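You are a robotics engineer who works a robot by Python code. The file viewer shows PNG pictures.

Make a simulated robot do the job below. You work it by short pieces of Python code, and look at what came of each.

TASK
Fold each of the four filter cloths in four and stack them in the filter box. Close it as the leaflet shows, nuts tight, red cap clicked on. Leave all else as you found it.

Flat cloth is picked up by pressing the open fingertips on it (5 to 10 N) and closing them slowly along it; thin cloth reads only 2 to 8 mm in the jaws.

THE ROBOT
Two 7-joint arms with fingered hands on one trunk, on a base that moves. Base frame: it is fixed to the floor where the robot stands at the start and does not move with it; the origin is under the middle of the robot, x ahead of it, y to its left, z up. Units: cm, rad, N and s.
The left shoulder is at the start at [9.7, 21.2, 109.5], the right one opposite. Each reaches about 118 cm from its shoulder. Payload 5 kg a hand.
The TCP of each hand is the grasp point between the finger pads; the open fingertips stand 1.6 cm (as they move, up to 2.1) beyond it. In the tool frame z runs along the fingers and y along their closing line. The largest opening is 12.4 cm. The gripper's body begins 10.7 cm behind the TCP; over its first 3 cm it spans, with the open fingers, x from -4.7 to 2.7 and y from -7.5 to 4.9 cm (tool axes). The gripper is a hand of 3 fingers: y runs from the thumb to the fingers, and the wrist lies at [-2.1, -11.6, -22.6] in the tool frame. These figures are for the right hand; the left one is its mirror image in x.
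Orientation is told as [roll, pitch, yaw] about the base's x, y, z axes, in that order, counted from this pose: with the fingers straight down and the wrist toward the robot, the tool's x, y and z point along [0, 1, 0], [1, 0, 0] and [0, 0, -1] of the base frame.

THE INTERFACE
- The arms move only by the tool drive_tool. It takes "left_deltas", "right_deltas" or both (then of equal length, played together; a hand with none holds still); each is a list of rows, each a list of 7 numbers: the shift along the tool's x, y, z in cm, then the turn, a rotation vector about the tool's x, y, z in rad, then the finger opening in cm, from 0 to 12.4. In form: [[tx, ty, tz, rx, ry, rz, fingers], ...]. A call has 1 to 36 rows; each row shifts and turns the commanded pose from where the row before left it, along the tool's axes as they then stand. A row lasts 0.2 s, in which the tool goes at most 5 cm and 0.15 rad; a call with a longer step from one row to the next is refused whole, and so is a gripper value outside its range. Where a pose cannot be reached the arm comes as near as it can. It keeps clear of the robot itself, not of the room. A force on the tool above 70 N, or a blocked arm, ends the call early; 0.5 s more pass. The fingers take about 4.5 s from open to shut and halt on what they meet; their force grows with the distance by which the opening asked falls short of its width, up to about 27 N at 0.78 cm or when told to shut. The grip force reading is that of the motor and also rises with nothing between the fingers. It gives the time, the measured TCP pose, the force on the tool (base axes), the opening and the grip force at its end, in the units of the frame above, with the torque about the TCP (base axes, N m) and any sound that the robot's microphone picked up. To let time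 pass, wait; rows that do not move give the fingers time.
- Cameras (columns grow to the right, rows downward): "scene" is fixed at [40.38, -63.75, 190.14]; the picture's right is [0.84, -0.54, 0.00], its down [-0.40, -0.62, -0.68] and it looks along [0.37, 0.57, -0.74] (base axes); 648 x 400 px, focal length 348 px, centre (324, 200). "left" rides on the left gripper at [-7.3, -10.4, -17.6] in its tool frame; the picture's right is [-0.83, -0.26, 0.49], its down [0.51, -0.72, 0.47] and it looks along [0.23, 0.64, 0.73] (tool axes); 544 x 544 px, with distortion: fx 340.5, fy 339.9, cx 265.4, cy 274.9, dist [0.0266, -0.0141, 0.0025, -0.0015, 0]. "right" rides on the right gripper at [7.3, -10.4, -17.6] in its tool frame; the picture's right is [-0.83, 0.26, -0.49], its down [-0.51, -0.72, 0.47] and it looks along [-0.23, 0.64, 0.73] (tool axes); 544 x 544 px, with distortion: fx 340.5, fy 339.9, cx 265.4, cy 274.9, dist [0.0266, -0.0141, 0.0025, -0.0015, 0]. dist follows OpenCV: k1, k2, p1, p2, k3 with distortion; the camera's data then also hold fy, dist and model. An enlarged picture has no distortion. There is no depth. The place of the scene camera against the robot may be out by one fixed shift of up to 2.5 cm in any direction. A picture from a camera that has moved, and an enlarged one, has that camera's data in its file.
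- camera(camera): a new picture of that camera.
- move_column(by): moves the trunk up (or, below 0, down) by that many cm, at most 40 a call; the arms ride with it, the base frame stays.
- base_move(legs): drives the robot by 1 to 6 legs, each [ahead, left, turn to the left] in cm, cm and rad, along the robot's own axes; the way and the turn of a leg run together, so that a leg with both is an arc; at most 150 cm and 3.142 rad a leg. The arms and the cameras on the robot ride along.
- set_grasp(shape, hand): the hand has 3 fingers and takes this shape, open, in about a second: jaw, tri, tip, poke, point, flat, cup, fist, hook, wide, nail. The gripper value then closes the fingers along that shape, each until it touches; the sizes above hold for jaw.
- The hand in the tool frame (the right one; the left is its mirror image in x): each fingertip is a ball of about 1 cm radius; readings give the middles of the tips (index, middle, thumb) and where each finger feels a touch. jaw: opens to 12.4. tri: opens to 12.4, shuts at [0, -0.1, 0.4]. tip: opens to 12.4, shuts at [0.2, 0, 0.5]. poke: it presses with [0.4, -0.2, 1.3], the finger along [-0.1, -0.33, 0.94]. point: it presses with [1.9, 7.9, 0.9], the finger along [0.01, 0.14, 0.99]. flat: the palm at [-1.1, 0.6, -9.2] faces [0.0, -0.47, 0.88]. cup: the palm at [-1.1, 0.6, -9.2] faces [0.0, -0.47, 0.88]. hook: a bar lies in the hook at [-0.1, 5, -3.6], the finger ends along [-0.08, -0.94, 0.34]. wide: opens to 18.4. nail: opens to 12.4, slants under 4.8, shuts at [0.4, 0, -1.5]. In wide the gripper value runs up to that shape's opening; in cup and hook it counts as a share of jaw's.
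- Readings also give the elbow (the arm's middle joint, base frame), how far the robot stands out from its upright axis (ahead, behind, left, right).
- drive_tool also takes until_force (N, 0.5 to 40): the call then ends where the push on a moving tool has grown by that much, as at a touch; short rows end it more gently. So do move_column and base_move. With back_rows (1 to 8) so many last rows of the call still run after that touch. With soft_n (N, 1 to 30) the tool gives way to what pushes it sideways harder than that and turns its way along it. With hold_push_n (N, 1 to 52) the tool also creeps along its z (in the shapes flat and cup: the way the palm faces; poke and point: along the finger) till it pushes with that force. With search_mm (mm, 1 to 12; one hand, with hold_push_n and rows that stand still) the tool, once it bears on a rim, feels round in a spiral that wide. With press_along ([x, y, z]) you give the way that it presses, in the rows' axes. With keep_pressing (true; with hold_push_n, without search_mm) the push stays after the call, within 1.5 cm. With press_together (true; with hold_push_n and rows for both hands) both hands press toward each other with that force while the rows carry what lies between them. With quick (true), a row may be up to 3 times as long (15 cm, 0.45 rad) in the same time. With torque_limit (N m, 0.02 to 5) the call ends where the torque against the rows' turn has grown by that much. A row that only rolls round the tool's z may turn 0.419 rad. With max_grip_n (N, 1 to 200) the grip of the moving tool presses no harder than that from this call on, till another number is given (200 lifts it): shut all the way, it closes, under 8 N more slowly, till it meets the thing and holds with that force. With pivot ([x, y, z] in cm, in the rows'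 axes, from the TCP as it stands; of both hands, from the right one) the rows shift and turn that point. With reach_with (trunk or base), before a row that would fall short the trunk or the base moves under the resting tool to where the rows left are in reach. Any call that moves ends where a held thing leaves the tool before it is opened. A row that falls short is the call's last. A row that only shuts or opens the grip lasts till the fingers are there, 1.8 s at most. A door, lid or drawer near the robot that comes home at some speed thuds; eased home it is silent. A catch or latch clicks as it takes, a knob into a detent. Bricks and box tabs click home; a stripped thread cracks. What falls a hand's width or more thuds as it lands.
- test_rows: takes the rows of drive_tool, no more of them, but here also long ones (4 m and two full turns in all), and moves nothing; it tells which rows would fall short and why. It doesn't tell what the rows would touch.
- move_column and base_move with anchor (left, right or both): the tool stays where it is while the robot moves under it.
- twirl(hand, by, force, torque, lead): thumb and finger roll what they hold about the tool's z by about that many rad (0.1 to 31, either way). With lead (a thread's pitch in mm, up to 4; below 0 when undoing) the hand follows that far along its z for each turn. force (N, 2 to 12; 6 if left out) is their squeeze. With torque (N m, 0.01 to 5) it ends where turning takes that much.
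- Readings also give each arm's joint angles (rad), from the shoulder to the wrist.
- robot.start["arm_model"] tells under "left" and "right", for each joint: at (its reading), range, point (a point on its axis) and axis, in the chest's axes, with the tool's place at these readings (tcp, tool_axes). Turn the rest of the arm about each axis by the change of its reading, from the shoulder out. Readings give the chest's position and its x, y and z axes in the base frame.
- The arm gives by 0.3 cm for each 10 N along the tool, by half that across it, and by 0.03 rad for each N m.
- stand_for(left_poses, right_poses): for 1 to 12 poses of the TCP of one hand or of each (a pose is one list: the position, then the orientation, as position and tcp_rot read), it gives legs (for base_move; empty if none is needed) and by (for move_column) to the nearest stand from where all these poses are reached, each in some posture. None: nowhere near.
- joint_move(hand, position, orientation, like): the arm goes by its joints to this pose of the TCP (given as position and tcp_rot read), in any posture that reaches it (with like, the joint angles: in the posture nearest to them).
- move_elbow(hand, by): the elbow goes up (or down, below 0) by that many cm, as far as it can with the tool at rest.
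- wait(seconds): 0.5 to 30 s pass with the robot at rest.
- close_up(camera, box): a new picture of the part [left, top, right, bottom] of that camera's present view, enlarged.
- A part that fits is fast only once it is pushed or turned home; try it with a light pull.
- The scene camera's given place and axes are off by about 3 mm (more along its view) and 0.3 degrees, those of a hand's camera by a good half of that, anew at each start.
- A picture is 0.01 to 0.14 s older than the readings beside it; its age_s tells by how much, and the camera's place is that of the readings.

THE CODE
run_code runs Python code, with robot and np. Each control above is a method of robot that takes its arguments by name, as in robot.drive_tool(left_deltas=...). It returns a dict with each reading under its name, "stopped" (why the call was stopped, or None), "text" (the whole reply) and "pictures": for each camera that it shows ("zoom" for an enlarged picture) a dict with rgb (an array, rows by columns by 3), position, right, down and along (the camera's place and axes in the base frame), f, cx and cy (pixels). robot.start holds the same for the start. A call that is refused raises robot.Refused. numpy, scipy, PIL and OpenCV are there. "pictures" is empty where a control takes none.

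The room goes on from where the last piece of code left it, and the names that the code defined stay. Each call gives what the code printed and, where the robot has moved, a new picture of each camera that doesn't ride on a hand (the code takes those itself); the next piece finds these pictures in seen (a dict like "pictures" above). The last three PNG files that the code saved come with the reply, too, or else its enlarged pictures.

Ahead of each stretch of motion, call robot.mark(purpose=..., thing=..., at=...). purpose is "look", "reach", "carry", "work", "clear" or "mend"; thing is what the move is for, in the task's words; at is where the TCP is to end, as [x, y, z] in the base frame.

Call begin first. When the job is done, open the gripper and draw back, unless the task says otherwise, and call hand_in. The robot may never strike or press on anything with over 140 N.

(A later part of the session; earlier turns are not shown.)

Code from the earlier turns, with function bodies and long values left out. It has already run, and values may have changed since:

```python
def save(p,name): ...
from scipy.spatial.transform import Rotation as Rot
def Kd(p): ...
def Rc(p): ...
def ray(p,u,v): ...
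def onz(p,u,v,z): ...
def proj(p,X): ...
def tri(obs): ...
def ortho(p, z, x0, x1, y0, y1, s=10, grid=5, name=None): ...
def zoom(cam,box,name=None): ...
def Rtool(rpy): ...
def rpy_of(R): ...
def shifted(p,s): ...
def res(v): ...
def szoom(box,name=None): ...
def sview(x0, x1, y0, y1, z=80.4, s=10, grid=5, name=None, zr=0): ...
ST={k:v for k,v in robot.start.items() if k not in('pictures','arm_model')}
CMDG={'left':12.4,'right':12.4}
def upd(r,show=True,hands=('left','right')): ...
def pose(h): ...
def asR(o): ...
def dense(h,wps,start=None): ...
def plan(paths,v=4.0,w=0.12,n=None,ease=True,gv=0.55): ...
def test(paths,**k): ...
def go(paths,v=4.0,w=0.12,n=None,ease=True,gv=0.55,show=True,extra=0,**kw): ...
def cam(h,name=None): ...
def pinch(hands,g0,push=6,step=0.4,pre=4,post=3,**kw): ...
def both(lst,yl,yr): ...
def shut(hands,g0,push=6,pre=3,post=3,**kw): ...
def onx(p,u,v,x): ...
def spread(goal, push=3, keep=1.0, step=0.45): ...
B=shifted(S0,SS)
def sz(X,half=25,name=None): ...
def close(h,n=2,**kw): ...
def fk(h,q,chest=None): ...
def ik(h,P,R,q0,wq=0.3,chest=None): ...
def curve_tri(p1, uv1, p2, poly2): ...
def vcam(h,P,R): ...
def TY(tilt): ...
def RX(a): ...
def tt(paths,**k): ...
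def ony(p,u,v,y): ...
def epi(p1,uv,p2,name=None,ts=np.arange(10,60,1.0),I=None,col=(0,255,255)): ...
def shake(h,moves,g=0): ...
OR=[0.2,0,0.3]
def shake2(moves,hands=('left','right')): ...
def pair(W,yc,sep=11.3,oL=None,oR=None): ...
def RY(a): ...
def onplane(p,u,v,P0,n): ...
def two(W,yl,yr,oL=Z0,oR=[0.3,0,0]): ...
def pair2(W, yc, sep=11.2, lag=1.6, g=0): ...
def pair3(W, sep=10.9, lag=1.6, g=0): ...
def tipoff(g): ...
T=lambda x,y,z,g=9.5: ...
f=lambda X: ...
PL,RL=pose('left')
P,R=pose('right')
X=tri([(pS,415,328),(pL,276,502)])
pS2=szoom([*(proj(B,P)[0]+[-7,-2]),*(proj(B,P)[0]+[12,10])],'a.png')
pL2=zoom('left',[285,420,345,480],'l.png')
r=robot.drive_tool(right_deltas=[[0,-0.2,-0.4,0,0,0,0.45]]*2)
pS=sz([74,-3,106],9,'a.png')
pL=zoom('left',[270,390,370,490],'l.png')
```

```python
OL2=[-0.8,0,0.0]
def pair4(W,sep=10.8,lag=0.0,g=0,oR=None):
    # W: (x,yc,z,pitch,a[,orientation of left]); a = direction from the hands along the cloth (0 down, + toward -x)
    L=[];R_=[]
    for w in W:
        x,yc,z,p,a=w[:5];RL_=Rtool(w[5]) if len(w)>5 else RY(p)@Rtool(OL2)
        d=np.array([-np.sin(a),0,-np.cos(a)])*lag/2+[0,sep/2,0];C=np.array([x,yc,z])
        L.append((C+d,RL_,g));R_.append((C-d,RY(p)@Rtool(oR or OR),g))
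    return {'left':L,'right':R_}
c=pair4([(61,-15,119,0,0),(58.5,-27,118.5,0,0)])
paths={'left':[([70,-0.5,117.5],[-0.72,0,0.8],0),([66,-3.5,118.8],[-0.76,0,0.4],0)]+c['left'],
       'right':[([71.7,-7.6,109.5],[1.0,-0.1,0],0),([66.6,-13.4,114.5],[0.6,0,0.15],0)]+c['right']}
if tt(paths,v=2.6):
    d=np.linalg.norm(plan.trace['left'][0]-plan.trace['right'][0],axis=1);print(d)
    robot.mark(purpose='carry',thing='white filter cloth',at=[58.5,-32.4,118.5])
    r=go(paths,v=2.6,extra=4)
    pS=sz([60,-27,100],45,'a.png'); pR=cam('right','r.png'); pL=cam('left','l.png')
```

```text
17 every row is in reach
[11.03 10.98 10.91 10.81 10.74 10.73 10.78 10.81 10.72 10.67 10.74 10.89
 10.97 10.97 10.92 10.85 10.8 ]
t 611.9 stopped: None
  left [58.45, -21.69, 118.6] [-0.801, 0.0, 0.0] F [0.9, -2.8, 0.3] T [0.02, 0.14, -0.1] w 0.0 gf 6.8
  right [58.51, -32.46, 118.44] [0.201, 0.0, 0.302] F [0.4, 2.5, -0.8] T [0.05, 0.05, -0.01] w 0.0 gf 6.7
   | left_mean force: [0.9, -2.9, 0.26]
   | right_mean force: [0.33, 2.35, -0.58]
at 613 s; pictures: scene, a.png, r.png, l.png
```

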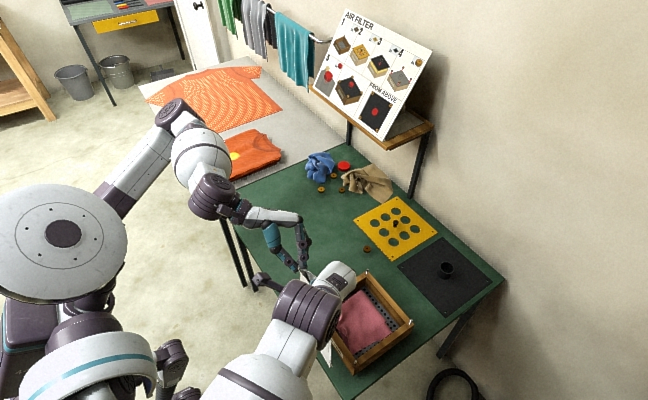

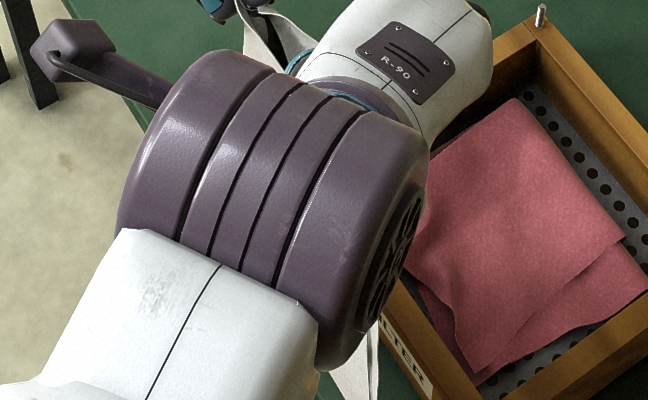

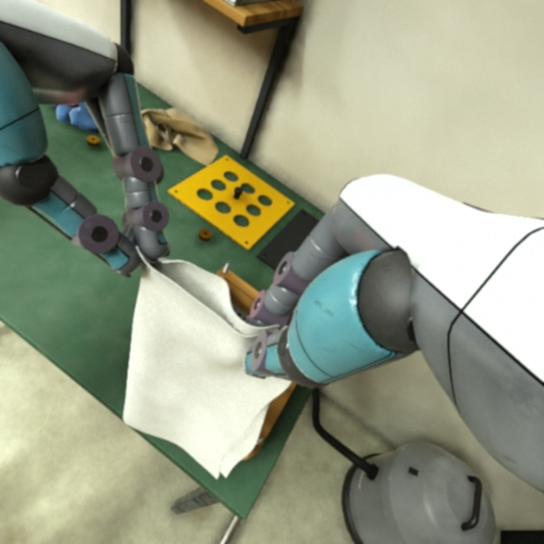

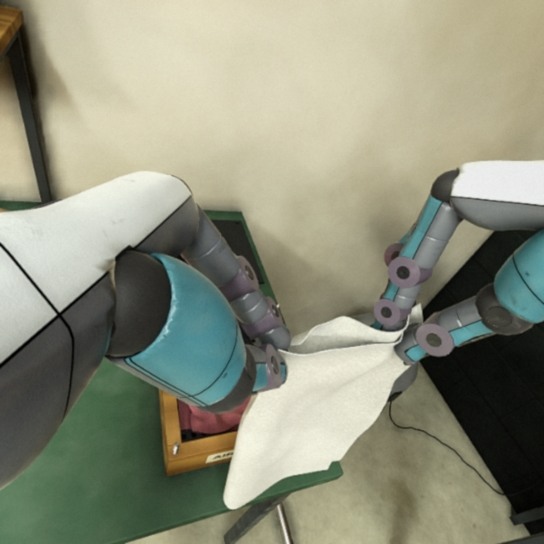

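```python
print(tri([(pR,124,421),(pL,232,508)]),tri([(pR,219,478),(pL,328,470)]))
pR=zoom('right',[100,250,340,490],'r.png'); pL=zoom('left',[210,290,440,520],'l.png');pS=szoom([290,310,371,380],'a.png')
```

```text
(array([ 55.  , -24.33,  90.31]), [0.01, 0.01]) (array([ 56.57, -37.45,  90.53]), [0.39, 0.39])
at 613 s; pictures: r.png, l.png, a.png
```

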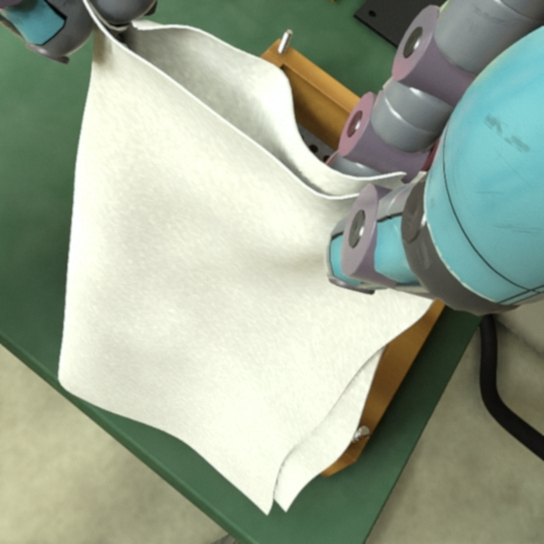

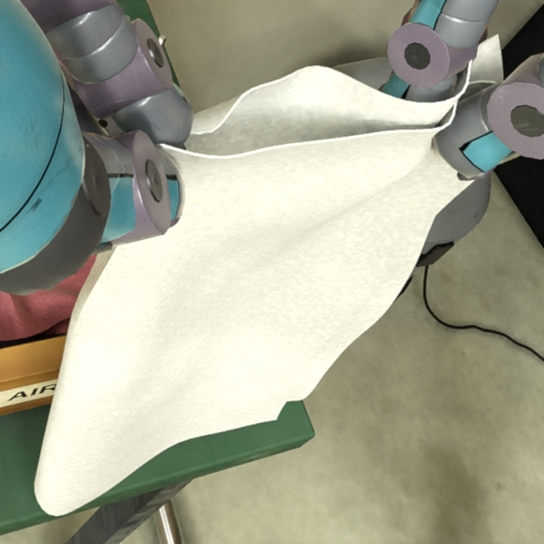

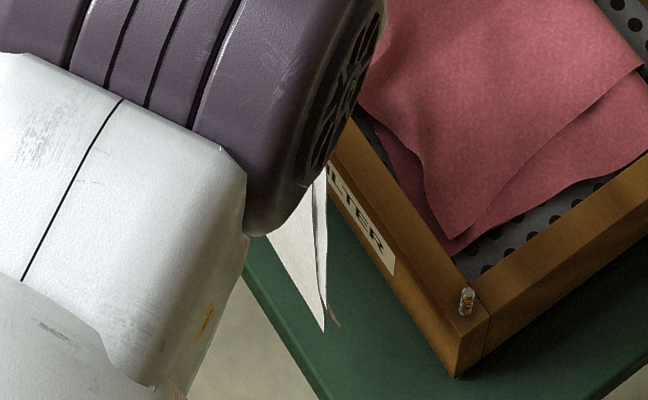

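```python
OL2=[-0.7,0,0.0]
paths=pair4([(59.3,-28.2,111.5,0,0),(63.8,-28.3,110.2,0.05,0),(70,-28.4,107.3,0.2,0.35),(76,-28.4,103,0.3,0.6),(80.5,-28.4,98,0.35,0.7),(83.5,-28.4,94.3,0.35,0.75)],sep=10.4,lag=-1.1)
if tt(paths,v=2.0):
    robot.mark(purpose='work',thing='white filter cloth',at=[83.2,-33.6,94])
    r=go(paths,v=2.0,extra=1)
    pS=sz([72,-29,87],36,'a.png'); pR=cam('right','r.png'); pL=cam('left','l.png')
```

```text
21 every row is in reach
t 617.5 stopped: None
  left [83.82, -23.06, 94.67] [-0.698, 0.349, 0.0] F [0.8, -0.8, 0.6] T [0.05, 0.15, -0.1] w 0.0 gf 7.2
  right [83.17, -33.6, 94.0] [0.305, 0.333, 0.317] F [0.7, 1.1, -0.7] T [0.0, 0.14, 0.01] w 0.0 gf 6.6
at 618 s; pictures: scene, a.png, r.png, l.png
```

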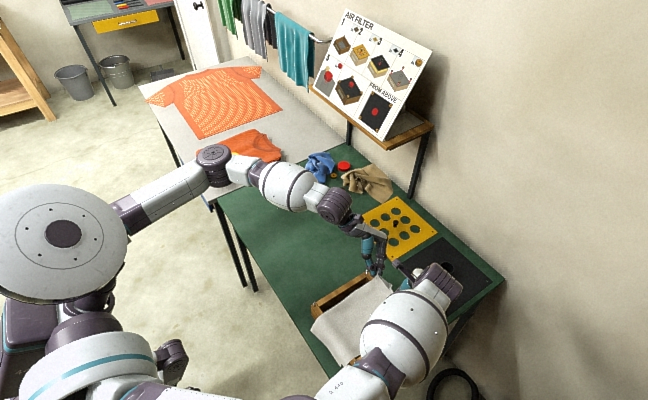

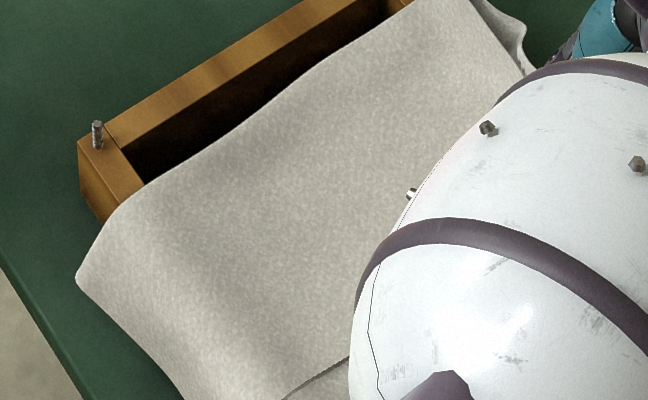

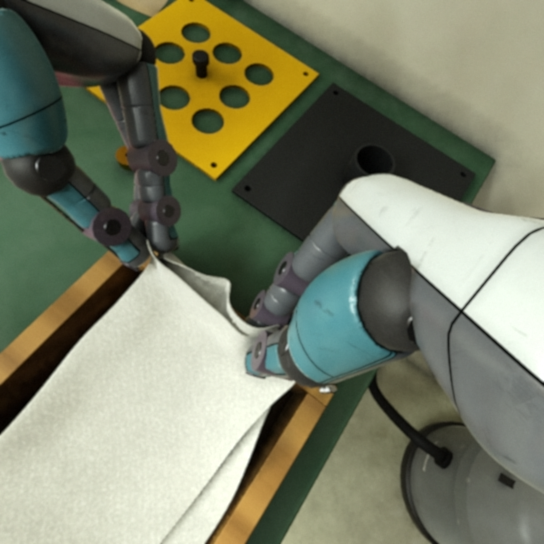

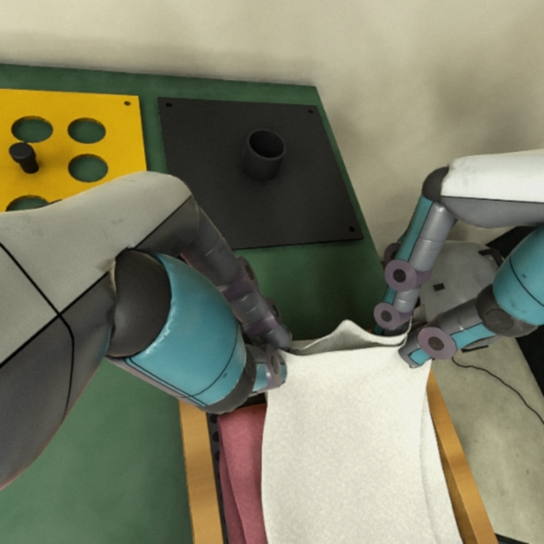

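```python
paths=pair4([(86.5,-27.9,92.6,0.4,0.9),(88.8,-27.6,91.7,0.45,1.1)],sep=10.4,lag=-1.1)
if tt(paths,v=1.1):
    r=go(paths,v=1.1,extra=2)
    pS=sz([72,-29,85],30,'a.png'); pR=cam('right','r.png'); pL=cam('left','l.png')
```

```text
8 every row is in reach
t 620.3 stopped: None
  left [89.28, -22.48, 91.85] [-0.698, 0.452, 0.005] F [0.8, -0.1, 0.6] T [0.06, 0.15, -0.11] w 0.0 gf 6.3
  right [88.38, -32.84, 91.45] [0.339, 0.428, 0.328] F [0.4, 0.6, -0.4] T [-0.08, 0.09, 0.0] w 0.0 gf 6.3
   | left_mean force: [0.81, -0.02, 0.42]
   | right_mean force: [0.47, 0.45, -0.44]
at 620 s; pictures: scene, a.png, r.png, l.png
```

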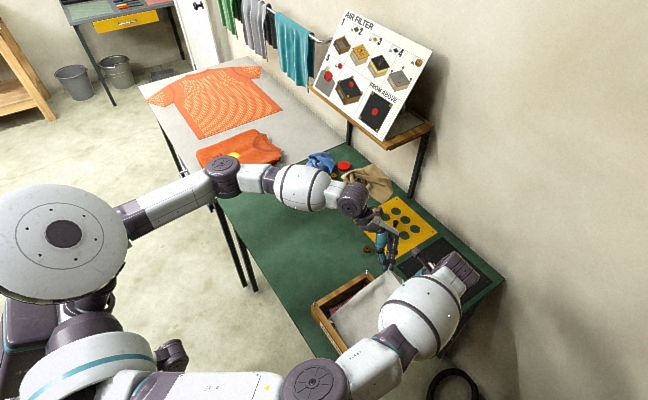

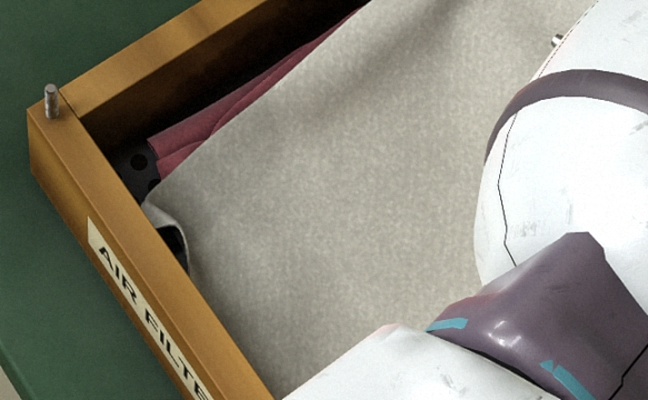

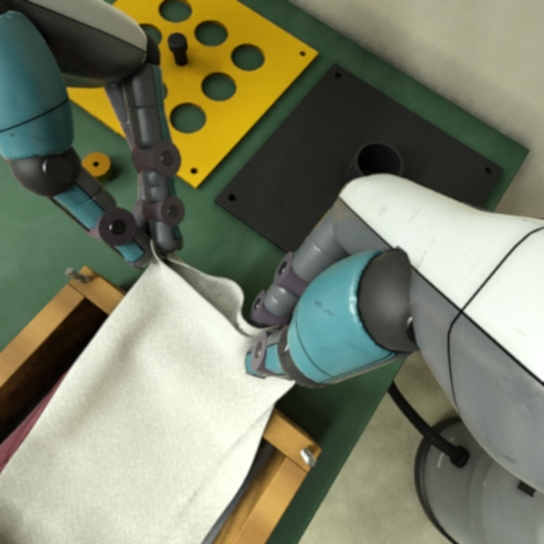

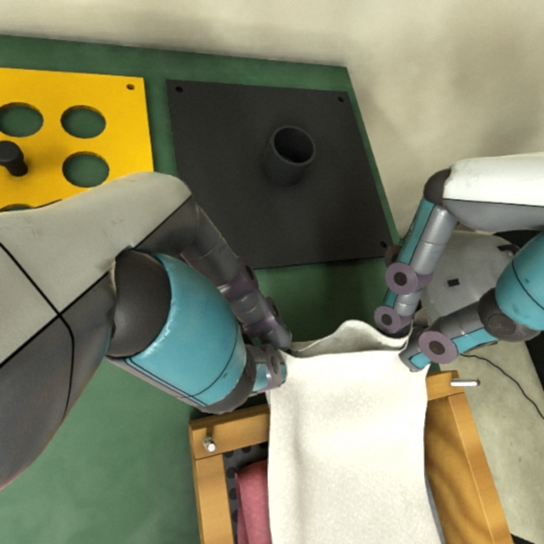

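```python
paths=pair4([(90.4,-27.5,91.7,0.45,1.1)],sep=10.4,lag=-1.1)
r=go(paths,v=0.6,extra=2)
pS=sz([70,-28,85],22,'a.png')
```

```text
t 621.7 stopped: None
  left [90.92, -22.21, 91.89] [-0.698, 0.452, -0.003] F [0.9, -1.0, 0.4] T [0.08, 0.18, -0.13] w 0.0 gf 7.0
  right [89.93, -32.7, 91.45] [0.338, 0.429, 0.328] F [0.5, 0.7, -0.7] T [-0.01, 0.09, -0.01] w 0.0 gf 6.5
   | left_mean force: [0.75, -1.0, 0.31]
   | right_mean force: [0.37, 0.72, -0.64]
at 622 s; pictures: scene, a.png
```

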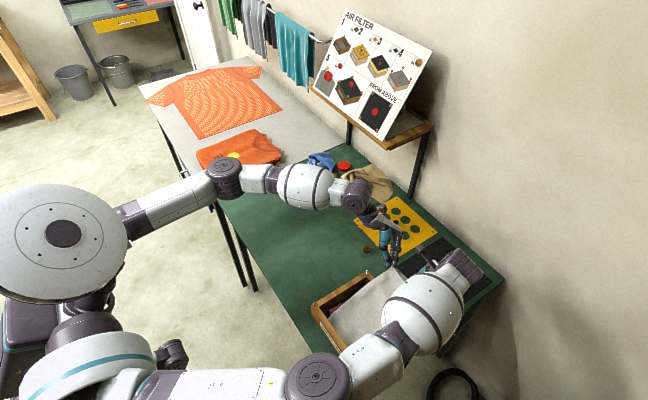

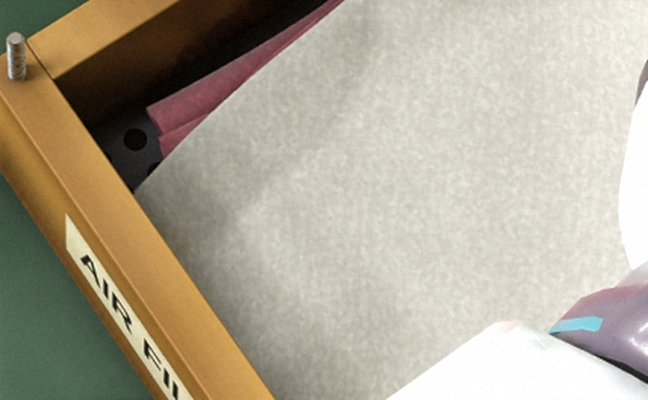

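```python
paths=pair4([(91.3,-27.5,92.0,0.45,1.1),(86.5,-27.7,95.2,0.35,0.7),(81,-28,96.3,0.1,0.1,[-0.7,0.1,-0.15]),(79.3,-28.2,96.0,0,-0.1,[-0.7,0,-0.35])],sep=10.4,lag=-1.1)
if tt(paths,v=1.6):
    robot.mark(purpose='work',thing='white filter cloth',at=[79.3,-33.4,95.5])
    r=go(paths,v=1.6,extra=1)
    pS=sz([72,-29,85],26,'a.png'); pR=cam('right'); pL=cam('left','l.png'); ortho(pR,83.2,60,88,-44,-15,s=18,name='r.png')
```

```text
12 every row is in reach
t 624.7 stopped: None
  left [79.22, -23.05, 96.58] [-0.703, -0.005, -0.349] F [1.2, -2.5, 0.3] T [0.07, 0.15, -0.11] w 0.0 gf 7.2
  right [79.35, -33.41, 95.47] [0.208, 0.003, 0.3] F [0.3, 2.5, -0.3] T [-0.03, 0.07, -0.02] w 0.0 gf 7.0
at 625 s; pictures: scene, a.png, l.png, r.png
```

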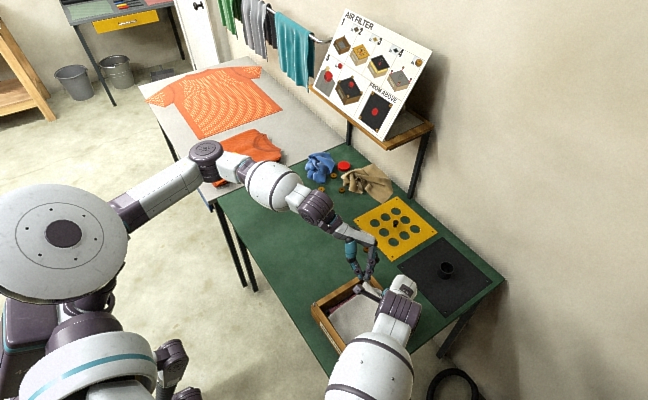

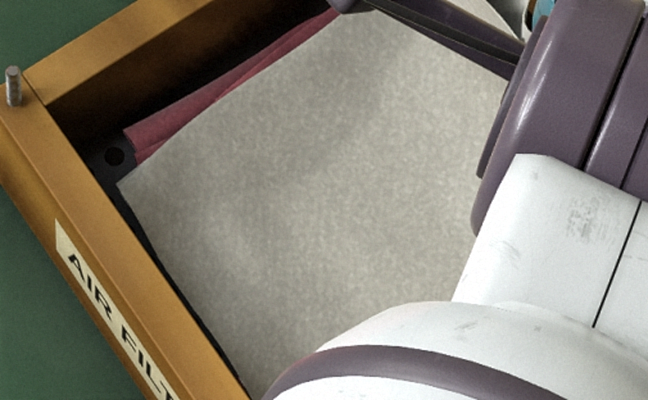

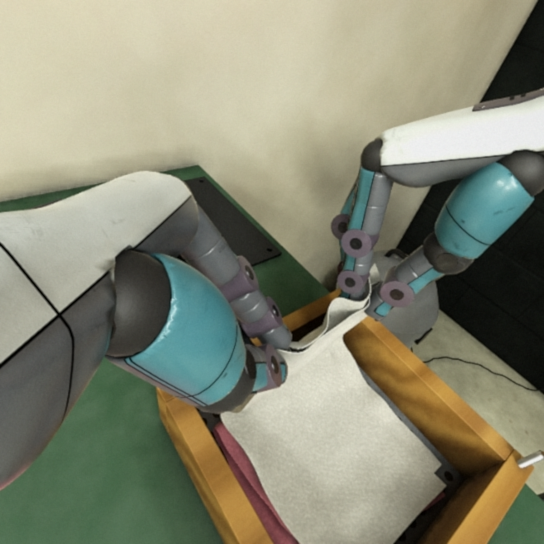

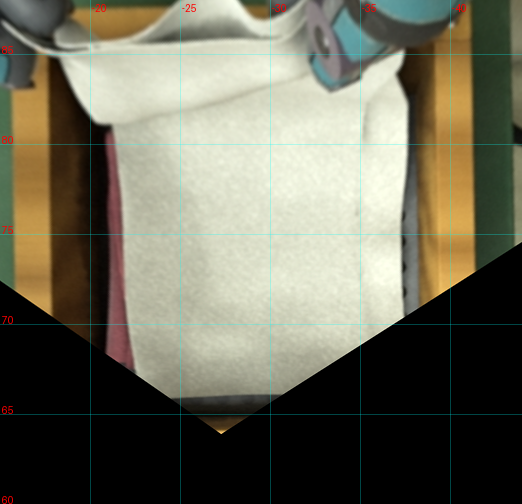

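```python
def Lpose(a,psi):
    # twist-free pose for cloth direction a, then turned about the crease by psi toward upright
    R0=RY(a)@Rtool([-np.pi/2,0,0]);return R0@Rot.from_rotvec([-psi,0,0]).as_matrix()
for s in (1,-1): print(Lpose(-1.15,s*1.05).T)
```

```text
[[ 0.91  0.   -0.41]
 [ 0.2   0.87  0.45]
 [ 0.35 -0.5   0.79]]
[[ 0.91  0.   -0.41]
 [ 0.2  -0.87  0.45]
 [-0.35 -0.5  -0.79]]
at 625 s; pictures: none, as the robot has not moved
```

```python
LP=lambda a,psi:Lpose(a,-psi)
paths={'left':[([75.7,-23.4,95.1],LP(-0.5,0.95),0),([71.9,-23.8,92.2],LP(-0.85,1.0),0),([69.2,-24.0,89.0],LP(-1.15,1.05),0)],
       'right':[([76.3,-33.3,94.0],RY(-0.2)@Rtool(OR),0),([73.1,-33.3,91.2],RY(-0.45)@Rtool(OR),0),([70.6,-33.2,88.2],RY(-0.6)@Rtool(OR),0)]}
if tt(paths,v=1.4):
    robot.mark(purpose='work',thing='white filter cloth',at=[70.6,-33.2,88.2])
    r=go(paths,v=1.4,extra=1,until_force=6)
    pS=sz([74,-29,85],26,'a.png'); pR=cam('right','r.png'); pL=cam('left','l.png')
```

```text
16 every row is in reach
t 630.9 stopped: None
  left [69.21, -23.97, 89.03] [-0.482, -0.467, -1.337] F [1.2, -0.9, 0.5] T [0.09, 0.08, -0.15] w 0.0 gf 7.1
  right [70.57, -33.27, 88.2] [0.0, -0.573, 0.361] F [0.1, 0.4, -0.1] T [0.03, 0.06, 0.05] w 0.0 gf 6.8
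at 631 s; pictures: scene, a.png, r.png, l.png
```

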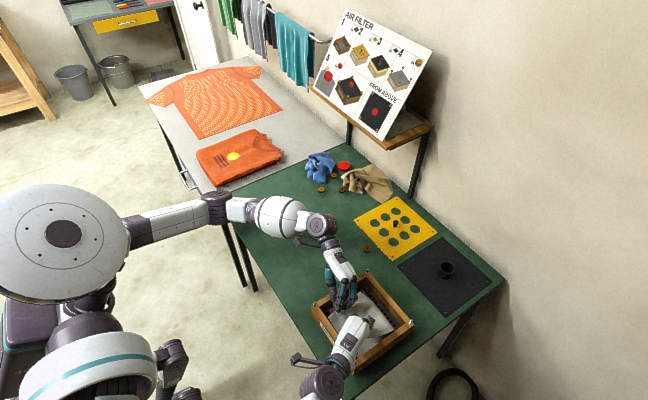

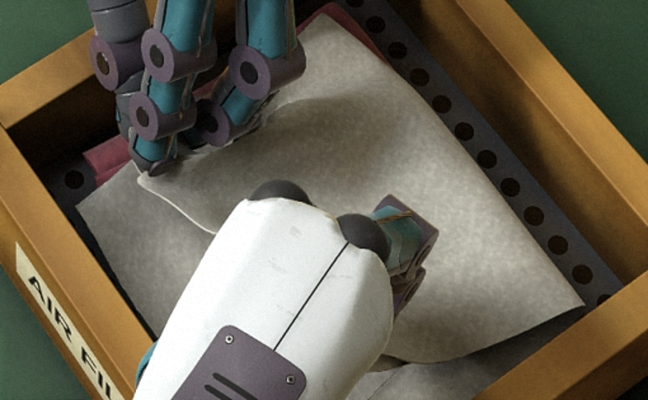

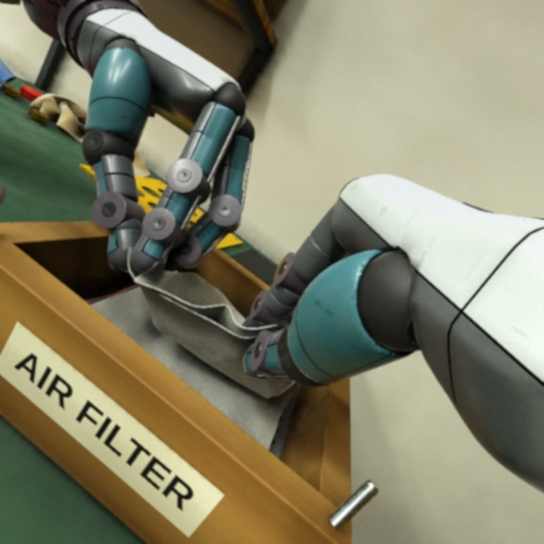

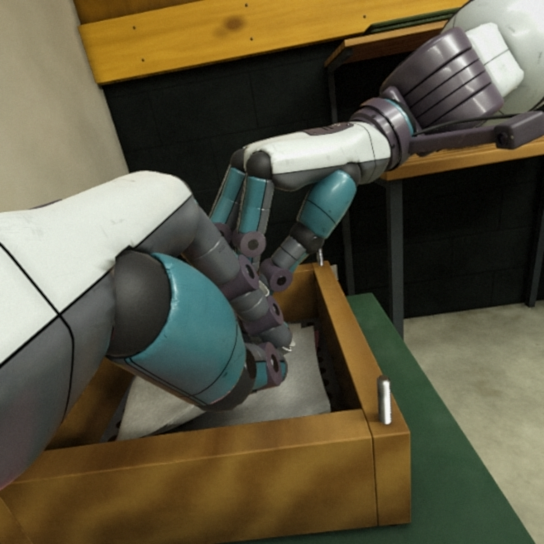

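```python
print([onz(pS,u,v,84).round(1) for u,v in [(322,15),(450,135),(585,303),(77,207)]])
robot.mark(purpose='clear',thing='white filter cloth',at=[65,-36,98])
r=robot.drive_tool(left_deltas=[[0,0,0,0,0,0,1.6]],right_deltas=[[0,0,0,0,0,0,1.6]]);upd(r);CMDG.update(left=1.6,right=1.6)
PL,RL=pose('left');PR,RR=pose('right')
paths={'left':[(PL+[-0.3,1.3,1.8],RL,2.2),(PL+[0,4,6],RL,3),([72,-10,102],[-0.4,-0.2,-0.9],4.5)],
       'right':[(PR+[-1.5,0,1.8],RR,2.2),([66.5,-34,93.5],RY(-0.45)@Rtool(OR),3),([66,-38,99],[0.3,-0.1,0.1],4)]}
if tt(paths,v=2.2):
    r=go(paths,v=2.2)
    pS=sz([74,-29,85],26,'a.png'); pR=cam('right','r.png'); pL=cam('left','l.png')
```

```text
[array([ 79.2, -21.7,  84. ]), array([ 80.4, -29.1,  84. ]), array([ 80.5, -37.6,  84. ]), array([ 65.6, -23.2,  84. ])]
t 631.9 stopped: None
  left [69.19, -23.94, 89.04] [-0.482, -0.467, -1.337] F [1.0, -0.1, 0.3] T [0.07, 0.09, -0.17] w 1.71 gf 0.1
  right [70.57, -33.28, 88.21] [-0.002, -0.573, 0.361] F [0.2, -0.3, 0.1] T [0.02, 0.07, 0.03] w 1.86 gf 0.0
   | left_mean force: [1.07, -0.37, 0.49]
   | right_mean force: [0.2, 0.1, -0.02]
11 every row is in reach
t 634.6 stopped: None
  left [72.01, -9.97, 101.92] [-0.398, -0.206, -0.901] F [0.8, 0.0, 0.5] T [0.09, 0.12, -0.13] w 4.26 gf 0.0
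  right [66.03, -37.98, 98.95] [0.3, -0.101, 0.098] F [0.5, -0.1, -0.1] T [-0.01, 0.1, 0.01] w 4.03 gf 0.2
at 635 s; pictures: scene, a.png, r.png, l.png
```

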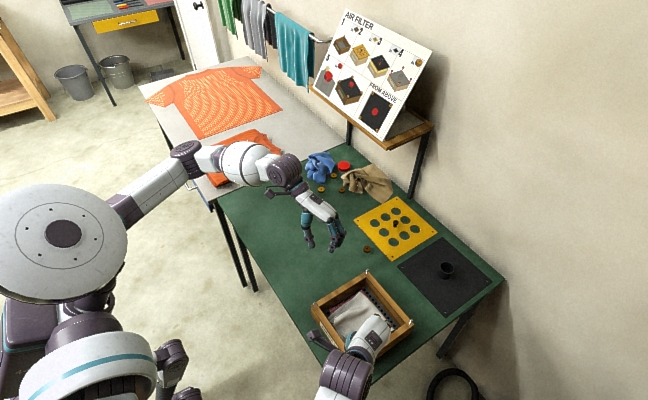

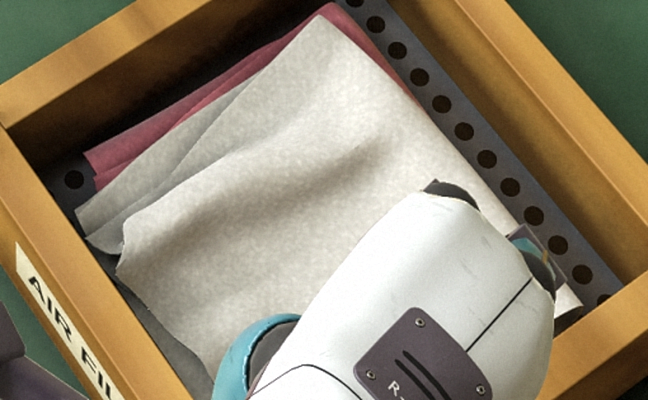

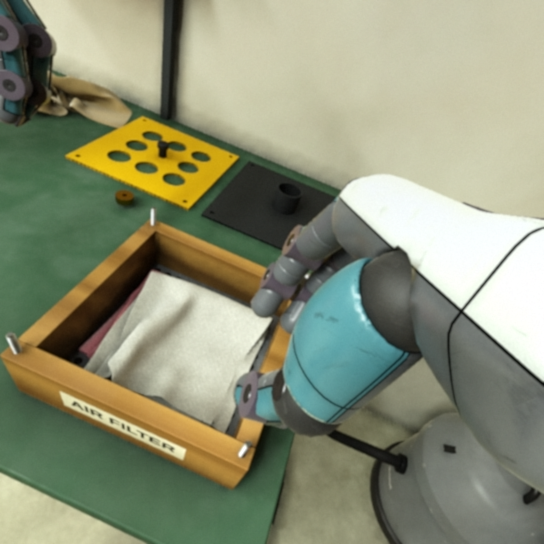

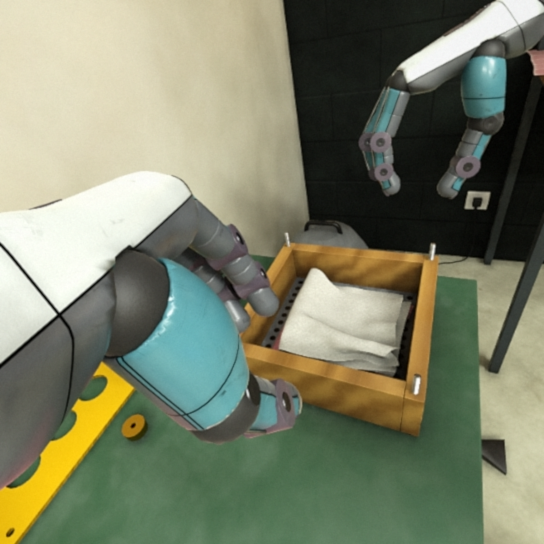

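```python
pL=zoom('left',[265,250,425,410],'l.png'); pR=zoom('right',[70,250,290,470],'r.png')
ortho(pL,84,61,85,-41,-18,s=23,name='a.png');0
```

```text
at 635 s; pictures: l.png, r.png, a.png
```

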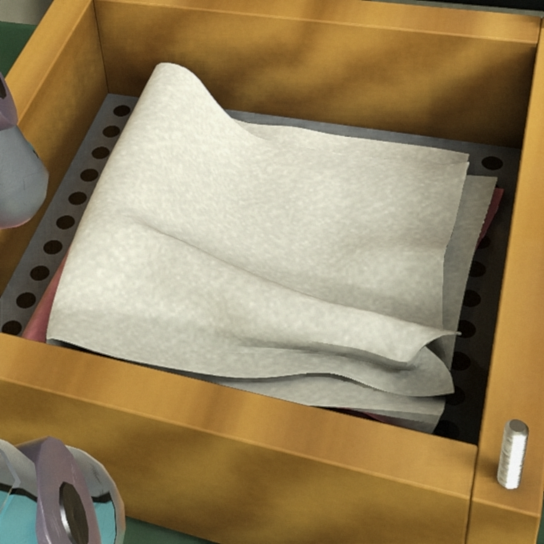

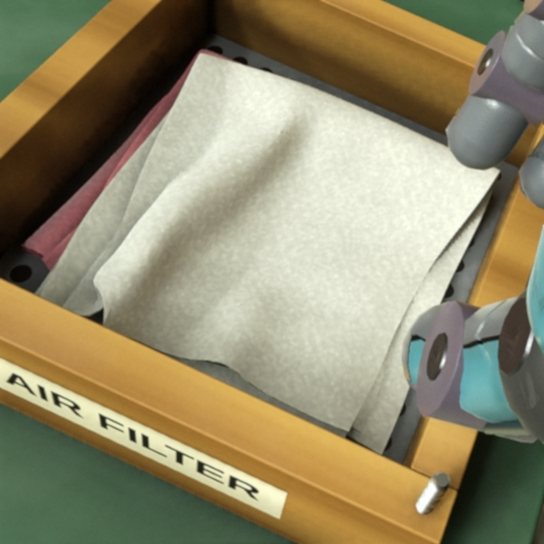

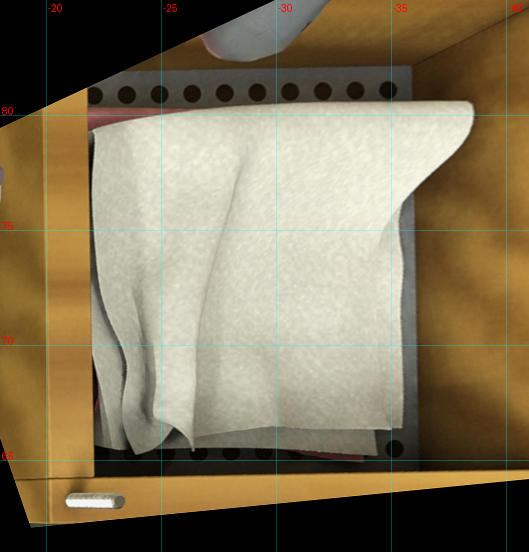

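```python
sview(88,128,2,52,z=81,s=14,name='a.png'); pB=sz([105,42,83],13,'b.png'); pT=sz([114,19,83],18,'c.png')
```

```text
at 635 s; pictures: a.png, b.png, c.png
```

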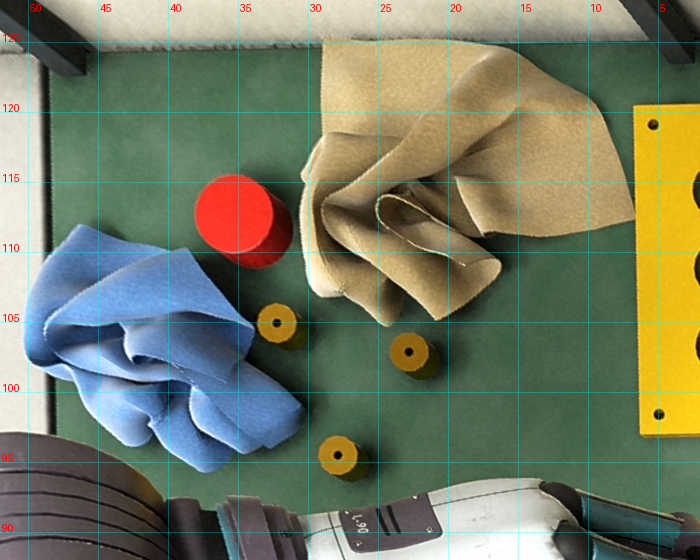

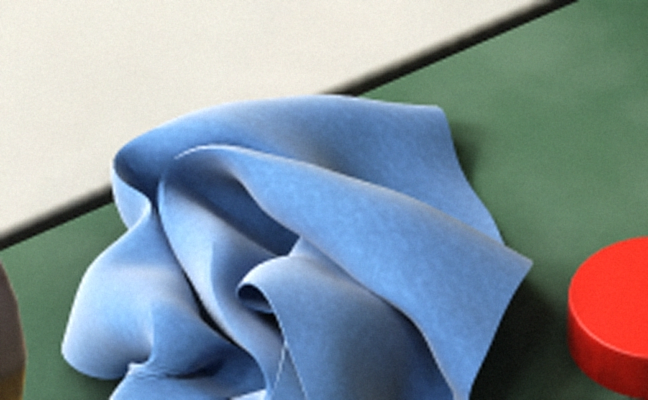

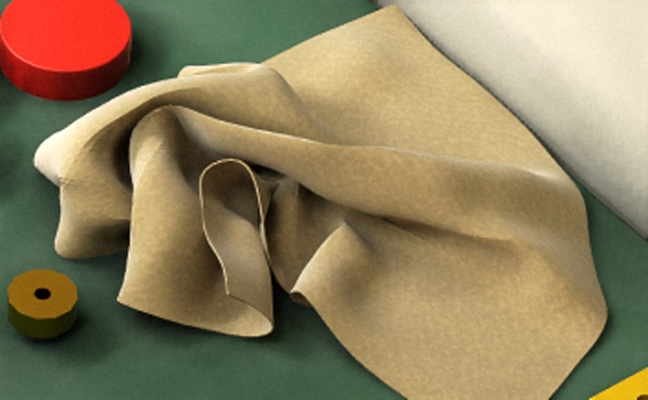

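```python
print({k:ST[k] for k in ST if 'stand' in k or 'chest' in k or 'extent' in k or 'elbow' in k or 'out' in k})
for P_,o_ in (([94,44,97],[0,-0.1,0]),([92,46,97],[0,-0.1,0.2])):
    q=vcam('left',P_,Rtool(o_));print([proj(q,X).round()[0] for X in ([105,42,84],[110,38,84],[101,36,85],[111,46,82],[110,20,84])])
paths={'left':[([80,15,104],[-0.2,-0.15,-0.4],4.5),([91,40,99],[0,-0.1,0.1],4),([93,45,97],[0,-0.1,0.2],4)]}
tt(paths,v=4)
```

```text
{'left_elbow': [50.71, 45.9, 105.58], 'right_elbow': [14.9, -68.81, 111.51], 'stands out': [80.0, 30.0, 55.0, 77.0], 'chest position': [8.14, 0.02, 110.5], 'chest axes': [[0.811, 0.0, -0.5851], [0.0, 1.0, 0.0], [0.5851, 0.0, 0.811]], "left joints allow a turn about the tool's z of": [2.967, -3.316], "right joints allow a turn about the tool's z of": [2.967, -3.316], 'left hand out of reach, approached as far as the arm can': 'row 3 (row 3: joint 4 at its end (1 is at the shoulder); short by 1.3 cm and 0.017 rad)', 'right hand out of reach, approached as far as the arm can': 'row 3 (row 3: joint 4 at its end (1 is at the shoulder); short by 1.1 cm and 0.017 rad)'}
[array([320., 302.]), array([336., 254.]), array([385., 297.]), array([285., 291.]), array([488., 165.])]
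[array([354., 276.]), array([378., 229.]), array([421., 279.]), array([319., 260.]), array([567., 150.])]
17 every row is in reach
at 635 s; pictures: scene
```

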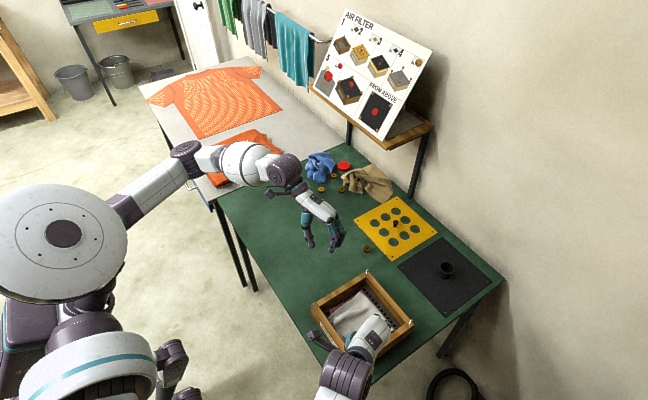

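```python
paths={'left':[([80,15,103],[-0.2,-0.15,-0.45],4.5),([91,38,99],[0,-0.1,-0.05],4),([95,44,96],[0,-0.1,0.05],4)]}
if tt(paths,v=4.2):
    robot.mark(purpose='reach',thing='blue filter cloth',at=[95,44,96])
    r=go(paths,v=4.2)
    pL0=cam('left'); pL=zoom('left',[250,200,460,410],'l.png'); pS=sz([104,41,83],17,'a.png'); pLt=zoom('left',[390,70,544,230],'c.png')
```

```text
16 every row is in reach
t 638.3 stopped: None
  left [94.94, 44.07, 95.96] [-0.002, -0.091, 0.05] F [0.6, -0.4, 0.6] T [0.07, 0.16, 0.0] w 3.95 gf 0.1
at 638 s; pictures: scene, l.png, a.png, c.png
```

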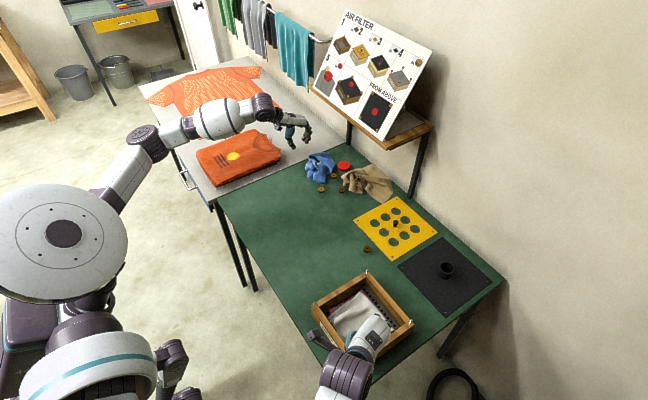

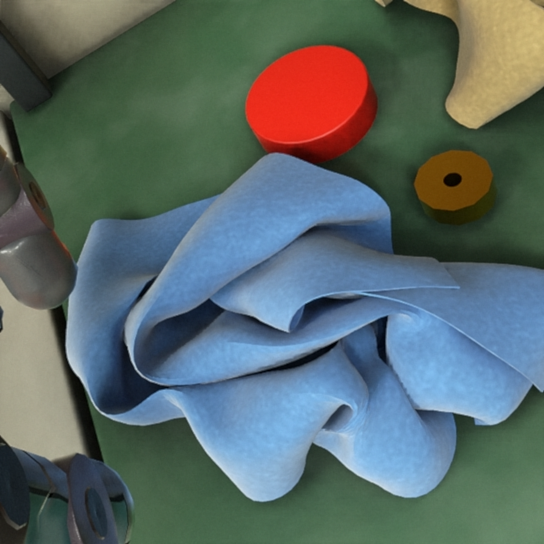

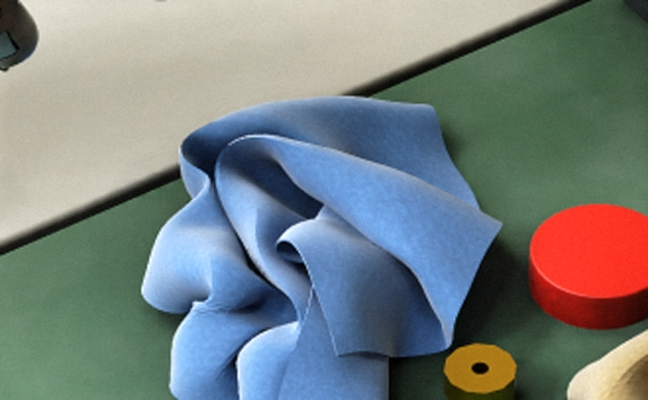

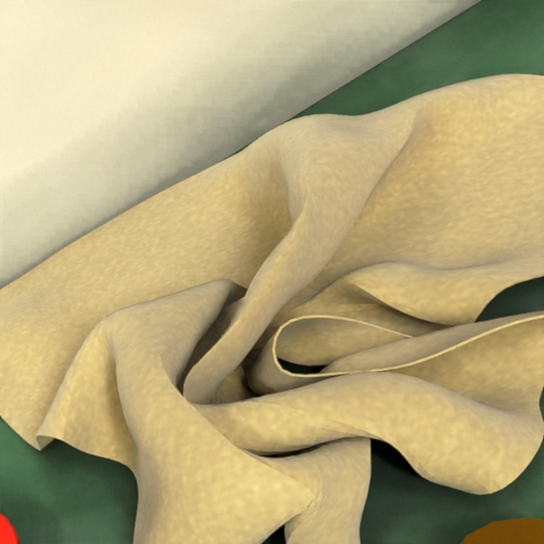

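```python
pL=zoom('left',[330,240,490,400],'l.png'); pS=sz([100,36,82],12,'a.png'); save(pL0,'c.png')
```

```text
at 638 s; pictures: l.png, a.png, c.png
```

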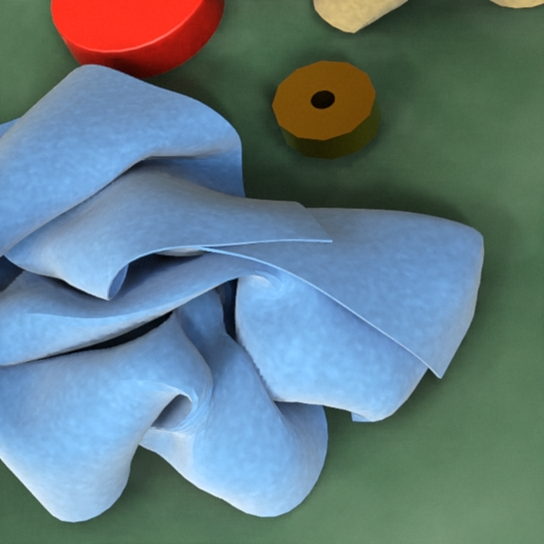

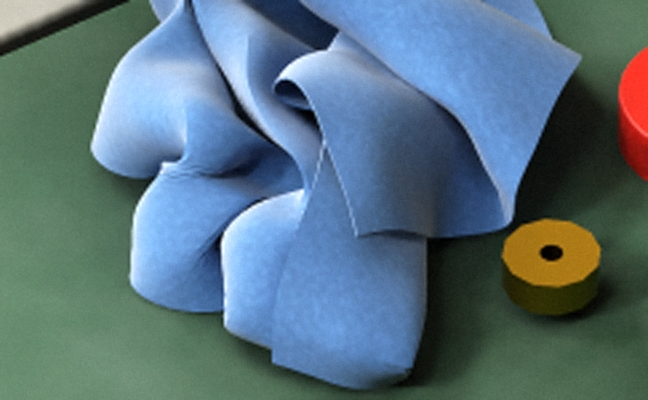

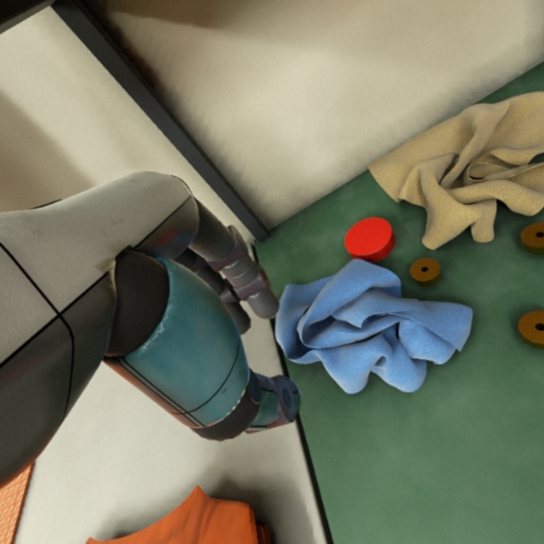

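```python
print('C1',tri([(pL,332,241),(pS,357,236)]));print('C2',tri([(pL,441,378),(pS,272,362)]))
SE=[(357,236),(345,190),(328,145),(315,110),(300,85),(280,80),(275,92),(290,105)]
for uv in [(280,241),(230,246),(180,247),(140,257),(115,280),(108,298)]: print(uv,curve_tri(pL,uv,pS,SE))
SE2=[(357,236),(390,231),(430,236),(470,236),(505,228)]
for uv in [(318,222),(300,203),(245,196)]: print('side',uv,curve_tri(pL,uv,pS,SE2))
for uv in [(400,342),(340,305),(280,268),(215,250)]: print('C2 edge',uv,curve_tri(pL,uv,pS,[(272,362),(275,300),(295,235),(312,185),(325,145)]))
print(tri([(pL,483,238),(pS,412,368)]))
```

```text
C1 (array([99.57, 33.83, 83.1 ]), [0.08, 0.08])
C2 (array([96.32, 33.2 , 80.41]), [0.05, 0.05])
(280, 241) (array([99.7, 35. , 84.1]), 0.0, array([342., 182.]))
(230, 246) (array([100. ,  36.1,  84.4]), 0.0, array([329., 147.]))
(180, 247) (array([100.1,  37.2,  85.3]), 0.0, array([308.,  99.]))
(140, 257) (array([100.5,  38.3,  84.9]), 0.06, array([300.,  85.]))
(115, 280) (array([101.4,  39.3,  83.1]), 0.0, array([309., 100.]))
(108, 298) (array([102.2,  40. ,  81. ]), 0.0, array([323., 132.]))
side (318, 222) (array([100.5,  33.8,  82.7]), 0.0, array([389., 231.]))
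side (300, 203) (array([101.8,  33.9,  81.9]), 0.0, array([425., 235.]))
side (245, 196) (array([104.1,  35. ,  79.9]), 0.01, array([470., 236.]))
C2 edge (400, 342) (array([96.8, 33.7, 82.3]), 0.01, array([277., 295.]))
C2 edge (340, 305) (array([97.9, 34.5, 83.3]), 0.01, array([294., 238.]))
C2 edge (280, 268) (array([99. , 35.3, 84.1]), 0.0, array([313., 183.]))
C2 edge (215, 250) (array([100.2,  36.5,  84.1]), 0.06, array([325., 145.]))
(array([99.12, 30.44, 80.93]), [0.01, 0.01])
at 638 s; pictures: none, as the robot has not moved
```

```python
ortho(pL,84.3,94,108,30,44,s=38,grid=2,name='l.png');ortho(pS,84.3,94,108,30,44,s=38,grid=2,name='a.png')
for o_ in ([0,0,-1.3],[0.25,0,-1.3],[0.35,0,-1.0],[0,-0.2,0]):
    tt({'left':[([100,40,92],o_,4),([101.2,38,84.2],o_,4)]},v=3)
```

```text
16 left hand would fall short: row 12, 13, 15 (row 12: the arm is stretched; short by 0.7 cm and 0.087 rad; the last pose is in reach with the trunk moved by -15.0 cm; with reach_with the robot looks for a place from which the rows are in reach)
16 every row is in reach
14 every row is in reach
7 every row is in reach
at 638 s; pictures: scene, l.png, a.png
```

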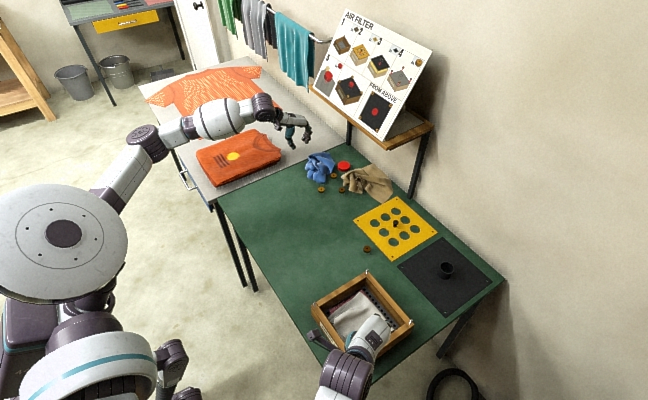

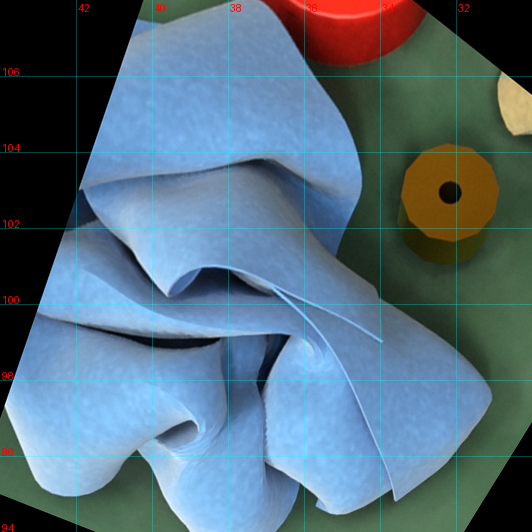

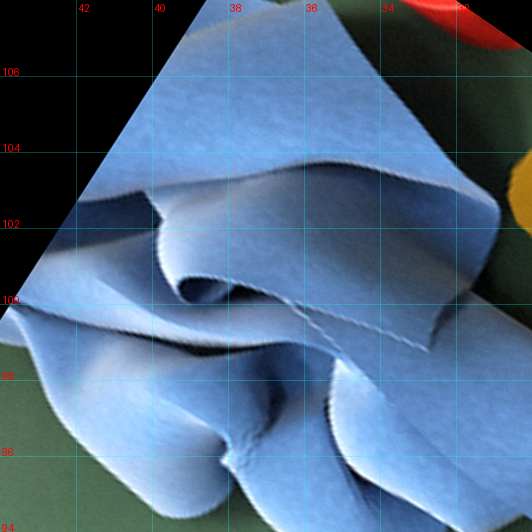

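```python
o=[0.27,0,-1.3]
paths={'left':[([98.5,40.5,92],[0.2,-0.03,-0.9],3.8),([100.4,38.7,88],o,3.6),([101.4,38.5,84.2],o,3.6)]}
if tt(paths,v=2.2,w=0.14):
    robot.mark(purpose='reach',thing='blue filter cloth',at=[101.4,38.5,84.2])
    r=go(paths,v=2.2,w=0.14)
    close('left',3,max_grip_n=7)
    pL=zoom('left',[200,260,420,480],'l.png'); pS=sz([101,38,84],15,'a.png')
```

```text
14 every row is in reach
t 641.5 stopped: None
  left [101.43, 38.42, 84.19] [0.271, 0.002, -1.3] F [0.9, -0.4, 0.0] T [0.06, 0.14, -0.06] w 3.72 gf 0.0
t 644.1 stopped: None
  left [101.43, 38.43, 84.21] [0.272, 0.002, -1.3] F [0.9, -0.3, 0.2] T [0.04, 0.14, -0.06] w 0.0 gf 6.9
   | left_mean force: [0.84, -0.4, 0.11]
   | right_mean force: [0.62, -0.06, -0.14]
   tips [[-0.93, 0.48, 0.54], [1.5, 0.32, 0.46], [0.02, -1.48, 0.46]]
at 644 s; pictures: scene, l.png, a.png
```

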